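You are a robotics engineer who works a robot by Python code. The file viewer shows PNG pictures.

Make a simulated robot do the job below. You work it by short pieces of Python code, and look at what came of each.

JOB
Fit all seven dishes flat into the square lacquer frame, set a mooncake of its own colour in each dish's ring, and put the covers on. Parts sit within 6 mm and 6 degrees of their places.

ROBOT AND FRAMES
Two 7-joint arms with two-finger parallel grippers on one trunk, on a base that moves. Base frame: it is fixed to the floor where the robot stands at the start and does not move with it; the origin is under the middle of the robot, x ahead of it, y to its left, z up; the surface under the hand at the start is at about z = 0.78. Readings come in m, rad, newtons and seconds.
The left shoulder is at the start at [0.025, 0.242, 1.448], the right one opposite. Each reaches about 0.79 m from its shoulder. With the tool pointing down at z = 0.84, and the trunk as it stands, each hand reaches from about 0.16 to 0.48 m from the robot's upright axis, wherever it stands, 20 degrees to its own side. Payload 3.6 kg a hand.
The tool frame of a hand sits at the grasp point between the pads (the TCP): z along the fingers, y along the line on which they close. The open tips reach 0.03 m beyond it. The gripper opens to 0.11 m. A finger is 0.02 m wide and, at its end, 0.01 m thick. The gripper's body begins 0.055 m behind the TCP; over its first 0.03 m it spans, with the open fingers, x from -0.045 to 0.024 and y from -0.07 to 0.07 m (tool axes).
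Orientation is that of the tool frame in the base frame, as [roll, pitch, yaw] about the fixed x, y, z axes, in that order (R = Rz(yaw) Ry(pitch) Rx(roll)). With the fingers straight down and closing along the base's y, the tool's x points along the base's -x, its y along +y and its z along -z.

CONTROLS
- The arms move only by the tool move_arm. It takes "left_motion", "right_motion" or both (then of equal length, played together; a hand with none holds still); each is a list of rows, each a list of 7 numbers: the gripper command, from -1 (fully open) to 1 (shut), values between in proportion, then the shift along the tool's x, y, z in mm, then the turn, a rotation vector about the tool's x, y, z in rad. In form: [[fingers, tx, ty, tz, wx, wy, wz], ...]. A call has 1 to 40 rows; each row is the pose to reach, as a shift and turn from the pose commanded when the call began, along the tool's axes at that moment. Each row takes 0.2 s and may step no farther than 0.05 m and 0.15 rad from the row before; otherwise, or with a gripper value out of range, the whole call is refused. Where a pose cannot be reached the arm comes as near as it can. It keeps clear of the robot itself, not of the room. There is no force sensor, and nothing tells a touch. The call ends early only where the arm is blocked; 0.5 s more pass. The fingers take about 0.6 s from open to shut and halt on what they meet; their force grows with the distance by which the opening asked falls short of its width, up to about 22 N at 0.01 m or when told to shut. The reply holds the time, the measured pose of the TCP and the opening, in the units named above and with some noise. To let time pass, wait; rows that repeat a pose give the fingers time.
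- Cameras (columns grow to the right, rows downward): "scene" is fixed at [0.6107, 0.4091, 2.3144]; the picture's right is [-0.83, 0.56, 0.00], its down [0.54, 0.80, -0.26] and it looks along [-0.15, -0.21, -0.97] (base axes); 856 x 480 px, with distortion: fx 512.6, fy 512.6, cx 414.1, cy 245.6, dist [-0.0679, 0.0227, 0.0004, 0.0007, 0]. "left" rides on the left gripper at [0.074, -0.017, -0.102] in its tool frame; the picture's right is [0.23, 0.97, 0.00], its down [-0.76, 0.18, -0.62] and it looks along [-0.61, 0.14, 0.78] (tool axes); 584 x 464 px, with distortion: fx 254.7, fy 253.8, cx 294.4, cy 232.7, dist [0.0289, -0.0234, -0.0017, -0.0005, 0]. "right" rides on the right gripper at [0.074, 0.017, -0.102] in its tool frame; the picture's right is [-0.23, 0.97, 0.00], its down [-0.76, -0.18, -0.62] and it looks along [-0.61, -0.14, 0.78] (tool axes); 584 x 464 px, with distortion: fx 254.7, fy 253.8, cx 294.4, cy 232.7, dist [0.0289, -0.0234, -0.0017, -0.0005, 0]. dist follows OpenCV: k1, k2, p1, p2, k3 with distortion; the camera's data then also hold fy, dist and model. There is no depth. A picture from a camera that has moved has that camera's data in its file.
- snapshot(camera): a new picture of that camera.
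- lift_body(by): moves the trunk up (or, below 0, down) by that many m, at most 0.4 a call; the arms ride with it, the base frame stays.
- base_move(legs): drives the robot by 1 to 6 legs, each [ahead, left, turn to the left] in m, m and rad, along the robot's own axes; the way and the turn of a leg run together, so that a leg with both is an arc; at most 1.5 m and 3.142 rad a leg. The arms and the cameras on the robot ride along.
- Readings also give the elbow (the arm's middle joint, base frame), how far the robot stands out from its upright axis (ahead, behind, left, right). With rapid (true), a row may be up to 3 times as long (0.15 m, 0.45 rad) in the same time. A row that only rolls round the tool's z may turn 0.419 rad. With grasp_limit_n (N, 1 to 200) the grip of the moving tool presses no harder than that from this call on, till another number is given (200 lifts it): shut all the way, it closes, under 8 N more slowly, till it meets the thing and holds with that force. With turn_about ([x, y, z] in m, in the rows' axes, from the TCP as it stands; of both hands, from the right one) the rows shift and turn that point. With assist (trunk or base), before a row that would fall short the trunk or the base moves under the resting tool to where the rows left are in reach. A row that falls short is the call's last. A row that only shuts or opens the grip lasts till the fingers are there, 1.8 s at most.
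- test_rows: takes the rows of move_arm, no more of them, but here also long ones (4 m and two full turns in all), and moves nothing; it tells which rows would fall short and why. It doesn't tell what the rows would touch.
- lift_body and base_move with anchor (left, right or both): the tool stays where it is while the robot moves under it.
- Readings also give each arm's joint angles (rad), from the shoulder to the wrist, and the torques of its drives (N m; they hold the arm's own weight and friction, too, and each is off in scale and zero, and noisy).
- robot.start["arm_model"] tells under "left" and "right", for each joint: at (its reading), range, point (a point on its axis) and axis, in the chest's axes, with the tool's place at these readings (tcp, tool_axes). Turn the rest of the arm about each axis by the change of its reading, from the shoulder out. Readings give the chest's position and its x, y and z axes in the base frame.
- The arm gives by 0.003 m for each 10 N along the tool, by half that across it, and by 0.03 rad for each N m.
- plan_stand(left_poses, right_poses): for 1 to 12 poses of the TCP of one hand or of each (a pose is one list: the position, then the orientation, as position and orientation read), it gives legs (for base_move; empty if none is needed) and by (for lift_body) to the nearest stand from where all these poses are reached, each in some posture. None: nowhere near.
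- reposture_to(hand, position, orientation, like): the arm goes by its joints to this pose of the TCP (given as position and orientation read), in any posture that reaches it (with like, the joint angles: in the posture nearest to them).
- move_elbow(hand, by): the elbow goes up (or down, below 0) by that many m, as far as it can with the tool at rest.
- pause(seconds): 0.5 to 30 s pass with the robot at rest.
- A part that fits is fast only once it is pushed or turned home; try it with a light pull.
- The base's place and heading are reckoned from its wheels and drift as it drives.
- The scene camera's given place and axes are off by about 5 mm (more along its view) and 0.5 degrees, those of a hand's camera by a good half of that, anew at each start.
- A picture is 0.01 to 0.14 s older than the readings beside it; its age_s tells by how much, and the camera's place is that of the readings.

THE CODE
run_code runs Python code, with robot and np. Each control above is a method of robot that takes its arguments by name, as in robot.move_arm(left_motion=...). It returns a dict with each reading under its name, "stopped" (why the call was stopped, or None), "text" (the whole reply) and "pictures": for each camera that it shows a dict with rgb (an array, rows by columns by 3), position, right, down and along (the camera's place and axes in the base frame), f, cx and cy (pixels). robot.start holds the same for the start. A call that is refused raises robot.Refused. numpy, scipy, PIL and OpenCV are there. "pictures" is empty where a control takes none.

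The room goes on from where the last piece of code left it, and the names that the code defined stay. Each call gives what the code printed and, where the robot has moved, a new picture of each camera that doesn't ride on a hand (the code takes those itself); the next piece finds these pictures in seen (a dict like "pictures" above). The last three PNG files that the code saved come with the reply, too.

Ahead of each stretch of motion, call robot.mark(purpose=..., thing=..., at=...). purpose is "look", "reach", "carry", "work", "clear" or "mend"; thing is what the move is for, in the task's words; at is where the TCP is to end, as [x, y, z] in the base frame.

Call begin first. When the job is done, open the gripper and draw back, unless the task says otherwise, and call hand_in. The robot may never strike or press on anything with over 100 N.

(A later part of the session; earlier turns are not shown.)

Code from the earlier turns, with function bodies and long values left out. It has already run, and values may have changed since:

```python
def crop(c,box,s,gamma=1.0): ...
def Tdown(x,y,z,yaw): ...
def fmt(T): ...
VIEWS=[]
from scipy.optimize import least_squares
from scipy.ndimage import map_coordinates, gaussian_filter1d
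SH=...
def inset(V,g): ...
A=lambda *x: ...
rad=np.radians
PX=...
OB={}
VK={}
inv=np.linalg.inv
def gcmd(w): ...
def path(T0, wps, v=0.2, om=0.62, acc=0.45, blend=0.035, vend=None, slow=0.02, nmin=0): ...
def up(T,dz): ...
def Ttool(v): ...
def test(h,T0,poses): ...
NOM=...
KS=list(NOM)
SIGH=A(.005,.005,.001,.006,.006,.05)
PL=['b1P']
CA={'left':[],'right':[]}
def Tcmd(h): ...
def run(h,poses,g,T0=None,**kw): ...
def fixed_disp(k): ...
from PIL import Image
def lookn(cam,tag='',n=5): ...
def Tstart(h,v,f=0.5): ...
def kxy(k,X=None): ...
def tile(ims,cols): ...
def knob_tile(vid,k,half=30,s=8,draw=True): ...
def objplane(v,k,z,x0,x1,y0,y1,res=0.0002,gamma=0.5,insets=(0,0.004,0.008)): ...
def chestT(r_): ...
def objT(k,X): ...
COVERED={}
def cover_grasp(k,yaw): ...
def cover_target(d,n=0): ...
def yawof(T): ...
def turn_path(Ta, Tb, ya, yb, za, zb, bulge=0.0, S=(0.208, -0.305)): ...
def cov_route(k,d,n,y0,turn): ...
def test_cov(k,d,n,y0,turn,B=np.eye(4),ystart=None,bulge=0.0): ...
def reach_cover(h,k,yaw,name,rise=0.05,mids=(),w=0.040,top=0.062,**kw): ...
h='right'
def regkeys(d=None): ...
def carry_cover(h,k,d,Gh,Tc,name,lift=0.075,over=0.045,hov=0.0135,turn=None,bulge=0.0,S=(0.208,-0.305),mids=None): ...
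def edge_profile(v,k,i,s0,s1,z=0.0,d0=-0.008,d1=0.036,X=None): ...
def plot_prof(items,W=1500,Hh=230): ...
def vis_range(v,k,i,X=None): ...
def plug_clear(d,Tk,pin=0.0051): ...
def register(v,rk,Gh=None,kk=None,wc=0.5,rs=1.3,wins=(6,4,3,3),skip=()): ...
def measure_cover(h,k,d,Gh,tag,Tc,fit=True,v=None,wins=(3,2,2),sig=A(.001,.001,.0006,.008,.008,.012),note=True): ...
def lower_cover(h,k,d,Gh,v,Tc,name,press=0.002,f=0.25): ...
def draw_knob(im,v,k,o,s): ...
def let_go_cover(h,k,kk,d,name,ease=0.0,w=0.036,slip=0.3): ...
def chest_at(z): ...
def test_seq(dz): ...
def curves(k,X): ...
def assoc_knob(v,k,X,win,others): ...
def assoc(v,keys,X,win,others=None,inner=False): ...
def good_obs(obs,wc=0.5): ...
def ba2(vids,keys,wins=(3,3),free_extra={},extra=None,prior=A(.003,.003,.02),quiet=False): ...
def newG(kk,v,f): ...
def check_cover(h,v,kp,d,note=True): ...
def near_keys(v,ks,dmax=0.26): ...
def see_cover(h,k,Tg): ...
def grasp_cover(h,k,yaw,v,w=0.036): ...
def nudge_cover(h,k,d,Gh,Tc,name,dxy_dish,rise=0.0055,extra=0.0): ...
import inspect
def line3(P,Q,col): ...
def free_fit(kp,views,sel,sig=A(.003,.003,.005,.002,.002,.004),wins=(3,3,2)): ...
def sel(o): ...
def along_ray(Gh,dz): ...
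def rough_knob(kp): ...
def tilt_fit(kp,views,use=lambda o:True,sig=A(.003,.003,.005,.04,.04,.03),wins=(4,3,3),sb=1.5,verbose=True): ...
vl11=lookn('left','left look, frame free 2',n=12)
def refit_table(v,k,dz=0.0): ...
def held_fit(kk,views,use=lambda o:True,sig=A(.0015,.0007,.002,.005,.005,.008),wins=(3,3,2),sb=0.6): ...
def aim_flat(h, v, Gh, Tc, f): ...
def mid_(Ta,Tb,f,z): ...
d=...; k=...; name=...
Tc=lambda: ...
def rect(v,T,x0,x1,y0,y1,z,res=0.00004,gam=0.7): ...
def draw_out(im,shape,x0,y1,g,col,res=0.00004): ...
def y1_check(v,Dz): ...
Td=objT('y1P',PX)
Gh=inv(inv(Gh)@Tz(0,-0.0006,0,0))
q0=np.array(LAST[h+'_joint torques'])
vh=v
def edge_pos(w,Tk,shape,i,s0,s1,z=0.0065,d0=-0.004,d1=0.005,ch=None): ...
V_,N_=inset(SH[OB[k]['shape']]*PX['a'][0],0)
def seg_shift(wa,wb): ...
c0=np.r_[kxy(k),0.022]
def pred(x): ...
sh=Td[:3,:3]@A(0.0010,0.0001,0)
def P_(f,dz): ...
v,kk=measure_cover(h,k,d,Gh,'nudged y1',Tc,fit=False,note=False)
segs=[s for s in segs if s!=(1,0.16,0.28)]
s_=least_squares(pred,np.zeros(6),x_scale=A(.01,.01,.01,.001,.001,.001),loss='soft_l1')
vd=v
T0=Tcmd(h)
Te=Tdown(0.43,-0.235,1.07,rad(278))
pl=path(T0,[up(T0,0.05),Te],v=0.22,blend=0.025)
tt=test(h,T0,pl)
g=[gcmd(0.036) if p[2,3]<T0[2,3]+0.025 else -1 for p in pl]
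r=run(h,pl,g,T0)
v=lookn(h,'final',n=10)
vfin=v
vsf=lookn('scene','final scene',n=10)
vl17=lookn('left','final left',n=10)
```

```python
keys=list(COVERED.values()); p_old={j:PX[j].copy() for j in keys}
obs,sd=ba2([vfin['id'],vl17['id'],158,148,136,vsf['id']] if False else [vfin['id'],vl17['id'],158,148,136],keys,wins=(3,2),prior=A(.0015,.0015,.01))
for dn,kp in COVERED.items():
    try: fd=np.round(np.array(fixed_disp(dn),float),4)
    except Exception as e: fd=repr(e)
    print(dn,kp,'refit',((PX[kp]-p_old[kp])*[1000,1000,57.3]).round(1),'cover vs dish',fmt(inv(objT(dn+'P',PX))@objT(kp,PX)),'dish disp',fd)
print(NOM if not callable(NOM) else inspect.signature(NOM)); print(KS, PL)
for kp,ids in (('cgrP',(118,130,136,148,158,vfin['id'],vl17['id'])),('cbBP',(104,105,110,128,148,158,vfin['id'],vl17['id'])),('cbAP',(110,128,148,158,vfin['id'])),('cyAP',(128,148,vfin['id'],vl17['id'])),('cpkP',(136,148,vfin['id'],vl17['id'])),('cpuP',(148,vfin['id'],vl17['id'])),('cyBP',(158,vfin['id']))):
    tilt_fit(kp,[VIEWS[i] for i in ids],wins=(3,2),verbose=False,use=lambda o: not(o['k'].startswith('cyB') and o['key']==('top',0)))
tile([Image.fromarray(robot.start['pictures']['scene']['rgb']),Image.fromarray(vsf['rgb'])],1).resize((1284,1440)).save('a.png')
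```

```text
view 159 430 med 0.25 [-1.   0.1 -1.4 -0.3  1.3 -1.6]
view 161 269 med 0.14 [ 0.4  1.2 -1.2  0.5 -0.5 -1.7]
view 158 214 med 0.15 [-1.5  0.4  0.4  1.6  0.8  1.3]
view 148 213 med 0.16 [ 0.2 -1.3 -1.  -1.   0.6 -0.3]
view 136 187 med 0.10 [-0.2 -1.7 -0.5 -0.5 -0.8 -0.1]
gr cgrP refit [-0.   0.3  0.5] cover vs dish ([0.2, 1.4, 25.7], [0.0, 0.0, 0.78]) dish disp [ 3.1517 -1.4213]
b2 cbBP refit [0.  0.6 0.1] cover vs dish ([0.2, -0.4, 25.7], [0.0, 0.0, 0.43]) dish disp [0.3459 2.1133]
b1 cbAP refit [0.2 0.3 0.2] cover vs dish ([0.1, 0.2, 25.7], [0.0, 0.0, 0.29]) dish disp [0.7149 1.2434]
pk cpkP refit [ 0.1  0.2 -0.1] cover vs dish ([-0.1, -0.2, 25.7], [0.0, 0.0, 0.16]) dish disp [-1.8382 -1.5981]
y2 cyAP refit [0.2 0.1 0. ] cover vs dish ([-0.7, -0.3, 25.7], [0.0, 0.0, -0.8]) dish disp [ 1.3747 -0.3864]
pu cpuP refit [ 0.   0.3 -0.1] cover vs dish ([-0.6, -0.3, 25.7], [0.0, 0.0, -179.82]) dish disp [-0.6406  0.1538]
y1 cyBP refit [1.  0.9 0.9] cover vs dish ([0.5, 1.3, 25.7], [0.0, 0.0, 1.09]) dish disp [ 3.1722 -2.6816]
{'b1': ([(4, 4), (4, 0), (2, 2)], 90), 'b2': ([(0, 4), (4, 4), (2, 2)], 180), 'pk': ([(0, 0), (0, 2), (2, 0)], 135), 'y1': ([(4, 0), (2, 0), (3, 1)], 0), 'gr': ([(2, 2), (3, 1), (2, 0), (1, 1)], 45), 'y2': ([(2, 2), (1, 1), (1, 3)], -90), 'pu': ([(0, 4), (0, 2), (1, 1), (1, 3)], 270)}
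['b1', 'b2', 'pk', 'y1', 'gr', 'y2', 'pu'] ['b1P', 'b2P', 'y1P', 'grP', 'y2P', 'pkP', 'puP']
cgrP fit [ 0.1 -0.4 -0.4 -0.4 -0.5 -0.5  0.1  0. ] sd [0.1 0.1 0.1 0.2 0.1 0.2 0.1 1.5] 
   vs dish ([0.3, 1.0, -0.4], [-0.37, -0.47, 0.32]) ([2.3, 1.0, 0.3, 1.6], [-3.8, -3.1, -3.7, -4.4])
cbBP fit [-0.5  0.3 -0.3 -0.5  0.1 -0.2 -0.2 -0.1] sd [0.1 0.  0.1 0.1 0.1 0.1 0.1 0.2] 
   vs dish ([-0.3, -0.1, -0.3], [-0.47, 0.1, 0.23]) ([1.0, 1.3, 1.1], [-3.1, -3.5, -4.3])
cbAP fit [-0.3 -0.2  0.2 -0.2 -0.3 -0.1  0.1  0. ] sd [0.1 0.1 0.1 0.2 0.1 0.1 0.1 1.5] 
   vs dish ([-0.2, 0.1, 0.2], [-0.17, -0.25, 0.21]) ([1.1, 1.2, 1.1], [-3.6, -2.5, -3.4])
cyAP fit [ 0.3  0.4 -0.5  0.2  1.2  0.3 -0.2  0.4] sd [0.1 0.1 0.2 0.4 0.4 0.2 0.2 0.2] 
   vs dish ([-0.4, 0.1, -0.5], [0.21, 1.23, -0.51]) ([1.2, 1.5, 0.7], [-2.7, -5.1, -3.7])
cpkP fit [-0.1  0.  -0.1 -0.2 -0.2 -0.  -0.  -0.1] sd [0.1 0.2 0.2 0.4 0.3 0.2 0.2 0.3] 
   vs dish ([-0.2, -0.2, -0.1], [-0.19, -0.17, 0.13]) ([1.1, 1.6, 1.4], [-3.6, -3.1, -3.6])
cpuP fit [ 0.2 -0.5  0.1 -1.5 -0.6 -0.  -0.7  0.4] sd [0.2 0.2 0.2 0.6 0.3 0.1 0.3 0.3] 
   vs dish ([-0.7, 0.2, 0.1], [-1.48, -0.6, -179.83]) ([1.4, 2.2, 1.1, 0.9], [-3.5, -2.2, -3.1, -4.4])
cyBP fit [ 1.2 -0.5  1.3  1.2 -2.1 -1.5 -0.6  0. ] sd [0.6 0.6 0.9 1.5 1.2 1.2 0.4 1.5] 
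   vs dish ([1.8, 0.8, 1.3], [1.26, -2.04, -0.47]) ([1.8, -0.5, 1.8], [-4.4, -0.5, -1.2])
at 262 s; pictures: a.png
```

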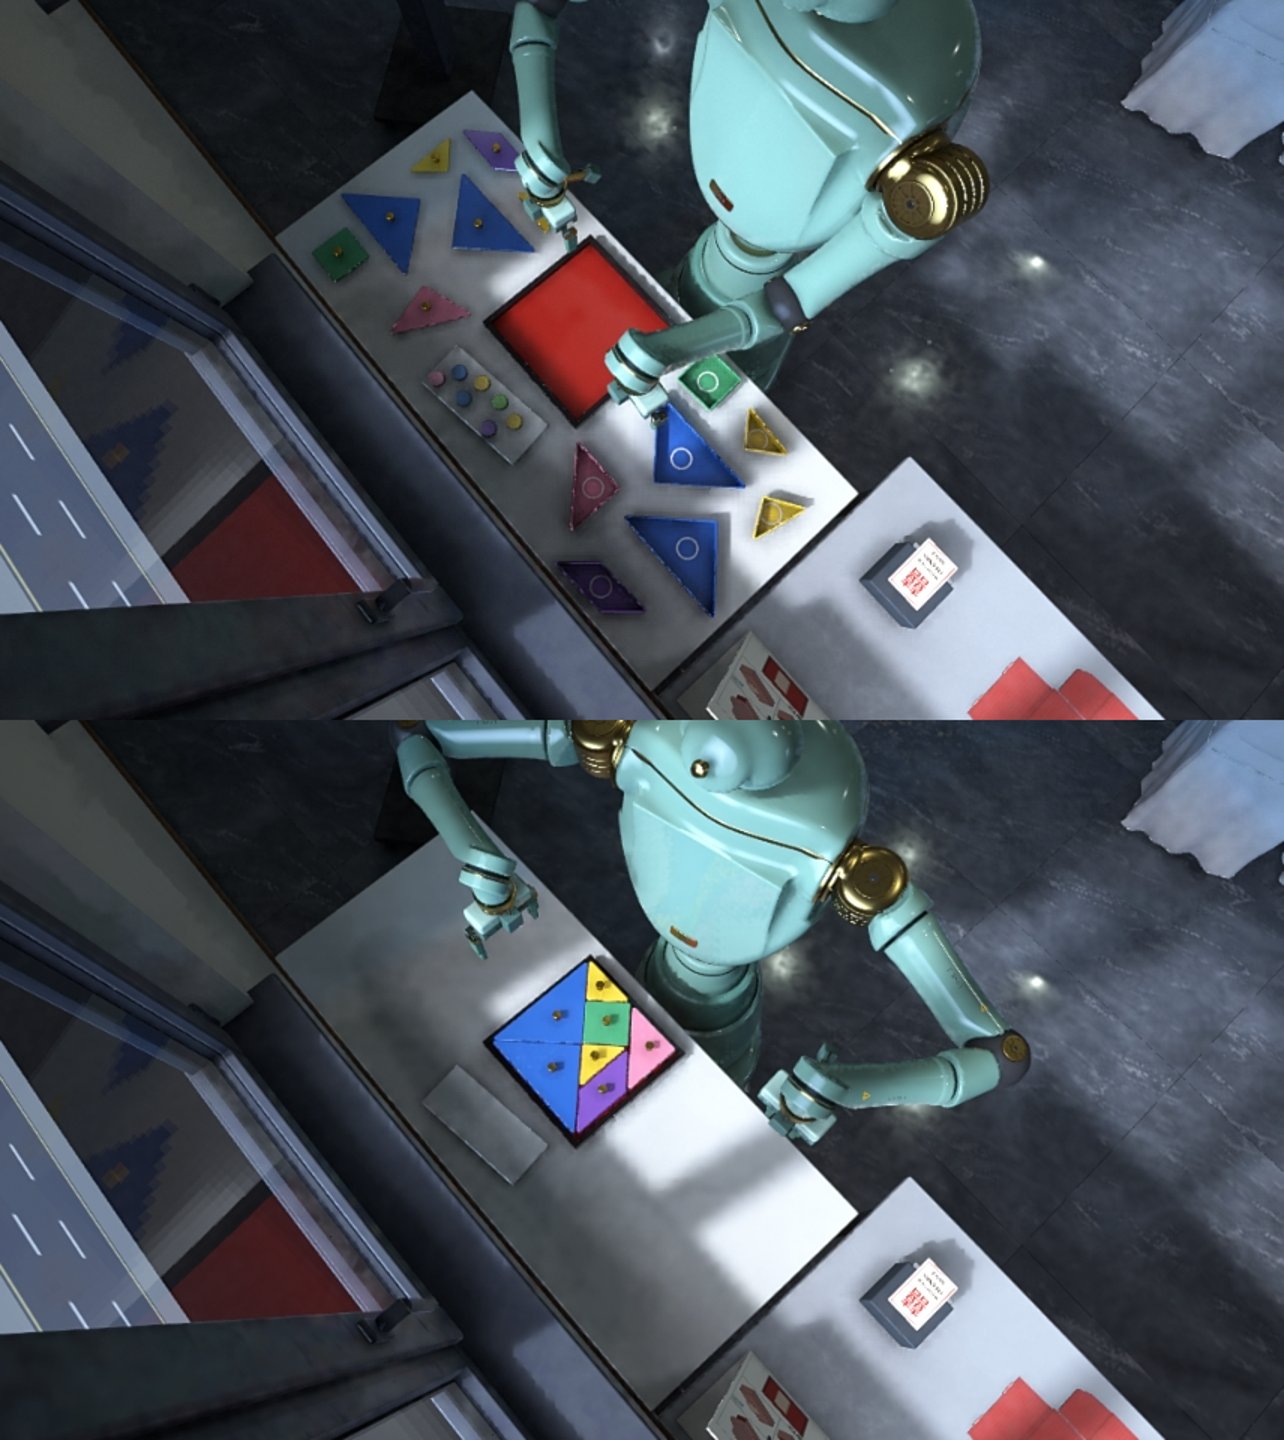

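```python
items=[('148 y2 hyp s %.2f'%((s0+s1)/2),edge_profile(VIEWS[146],'cyAP',0,s0,s1,z=0.0034,d0=-0.005,d1=0.008)) for s0,s1 in [(0.14,0.26),(0.44,0.56),(0.72,0.84)]]
items+=[('left y2 hyp s %.2f'%((s0+s1)/2),edge_profile(vl11,'cyAP',0,s0,s1,z=0.0034,d0=-0.005,d1=0.008)) for s0,s1 in [(0.14,0.26),(0.44,0.56),(0.72,0.84)]]
items+=[('left pu edge s %.2f'%((s0+s1)/2),edge_profile(vl17,'cpuP',2,s0,s1,z=0.0034,d0=-0.005,d1=0.008)) for s0,s1 in [(0.1,0.3),(0.4,0.6),(0.75,0.95)]]
plot_prof(items,W=1200,Hh=190).save('a.png')
# purple: change in the hand between low hover and pressed
k_save=k; k='cpu'; Ghp=inv(OB['cpu_h144']['T0'])@Ttool(VIEWS[144]); Vp,Np=inset(SH[OB[k]['shape']]*PX['a'][0],0)
def epos(w,i,s0,s1):
    OB['_tmp']=dict(OB[k],base='air',T0=Ttool(w)@inv(Ghp),sig=SIGH); PX['_tmp']=np.zeros(6)
    ds,pr,D,Z=edge_profile(w,'_tmp',i,s0,s1,z=0.0065,d0=-0.003,d1=0.004); gr=np.gradient(gaussian_filter1d(pr[:,2],1.0)); j=gr.argmax(); m=slice(max(j-4,0),j+5); return (ds[m]*gr[m]).sum()/gr[m].sum()*1000,D/Z
for i,s0,s1 in [(2,0.12,0.22),(2,0.45,0.55),(2,0.75,0.85),(0,0.6,0.7),(0,0.8,0.9),(3,0.4,0.5)]:
    a_=epos(VIEWS[142],i,s0,s1); b_=epos(VIEWS[146],i,s0,s1); print(i,s0,'ratio %.2f outward %.2f'%(a_[1],a_[0]-b_[0]))
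k=k_save
```

```text
2 0.12 ratio -0.33 outward -0.02
2 0.45 ratio -0.33 outward -0.00
2 0.75 ratio -0.33 outward 0.02
0 0.6 ratio -0.15 outward 0.24
0 0.8 ratio -0.15 outward 0.18
3 0.4 ratio -0.80 outward -1.10
at 262 s; pictures: a.png
```

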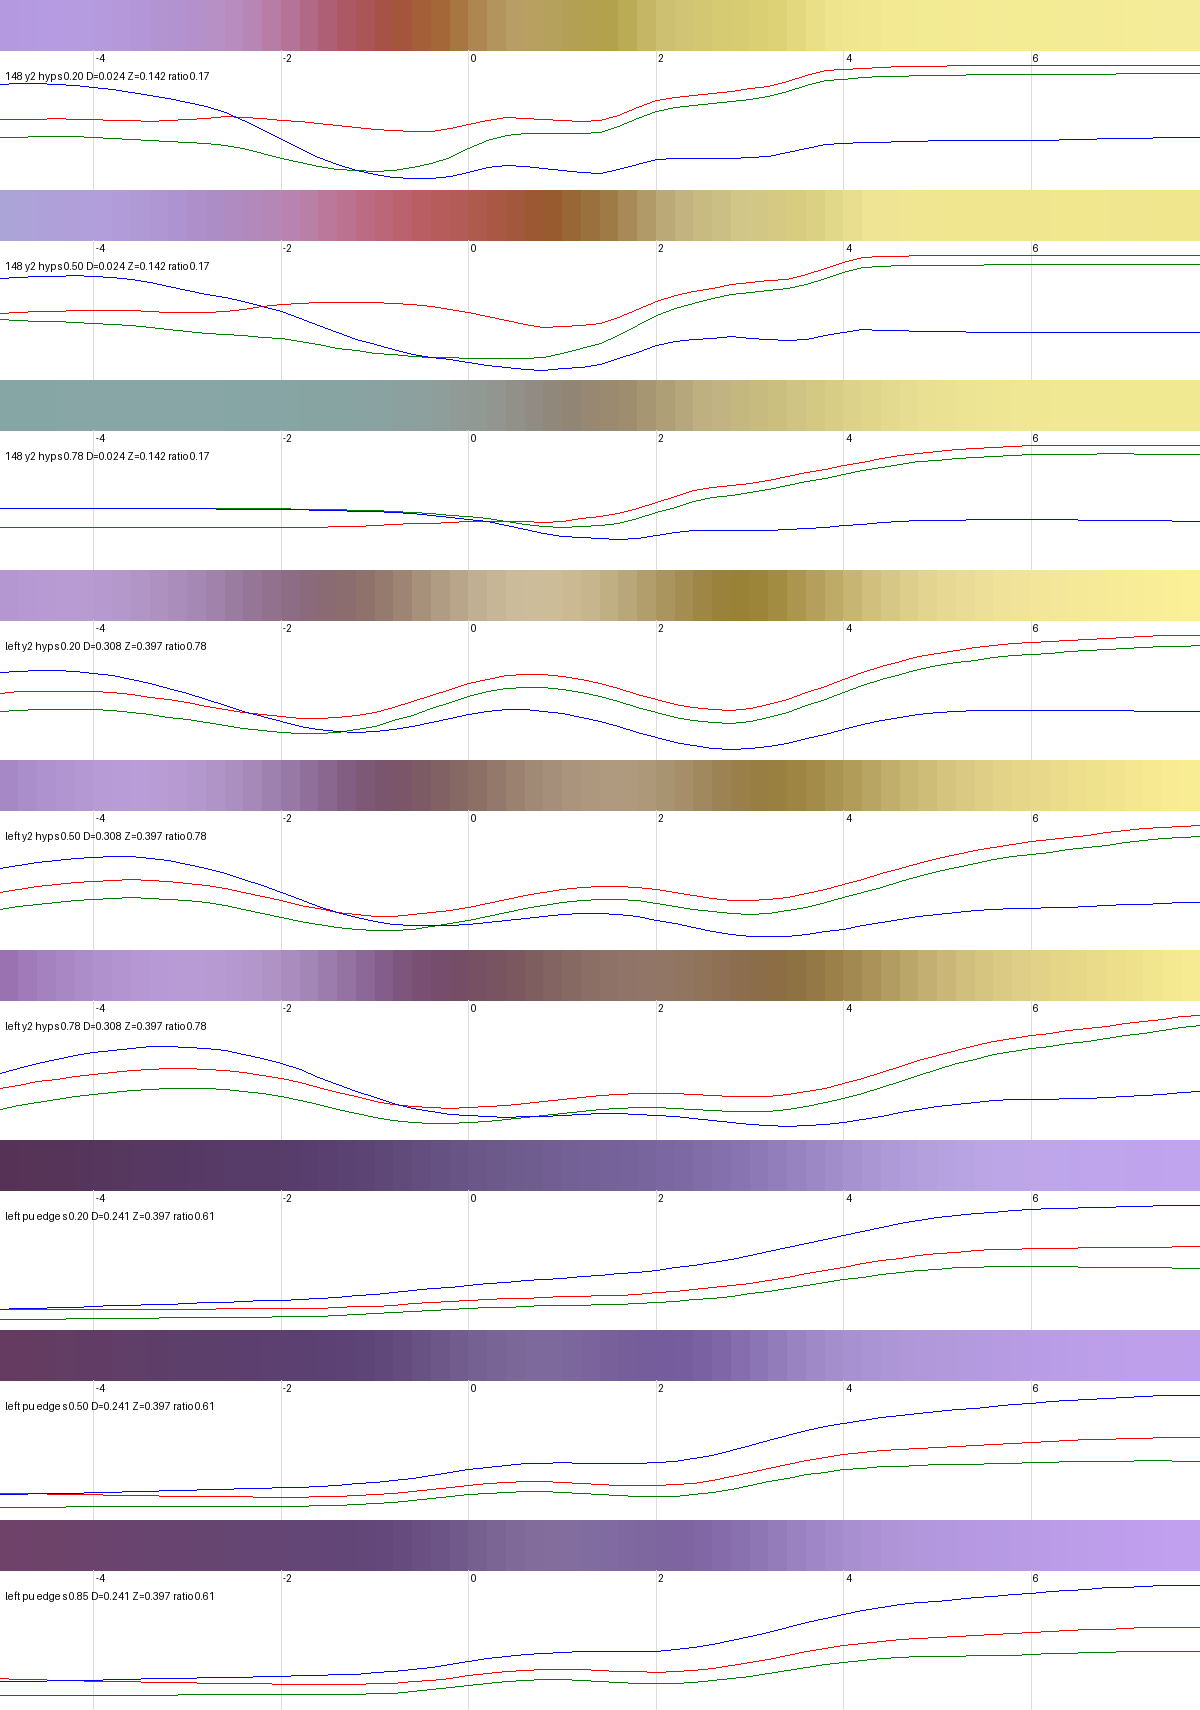

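Request:
hand_in()

```text
Handed in.
```

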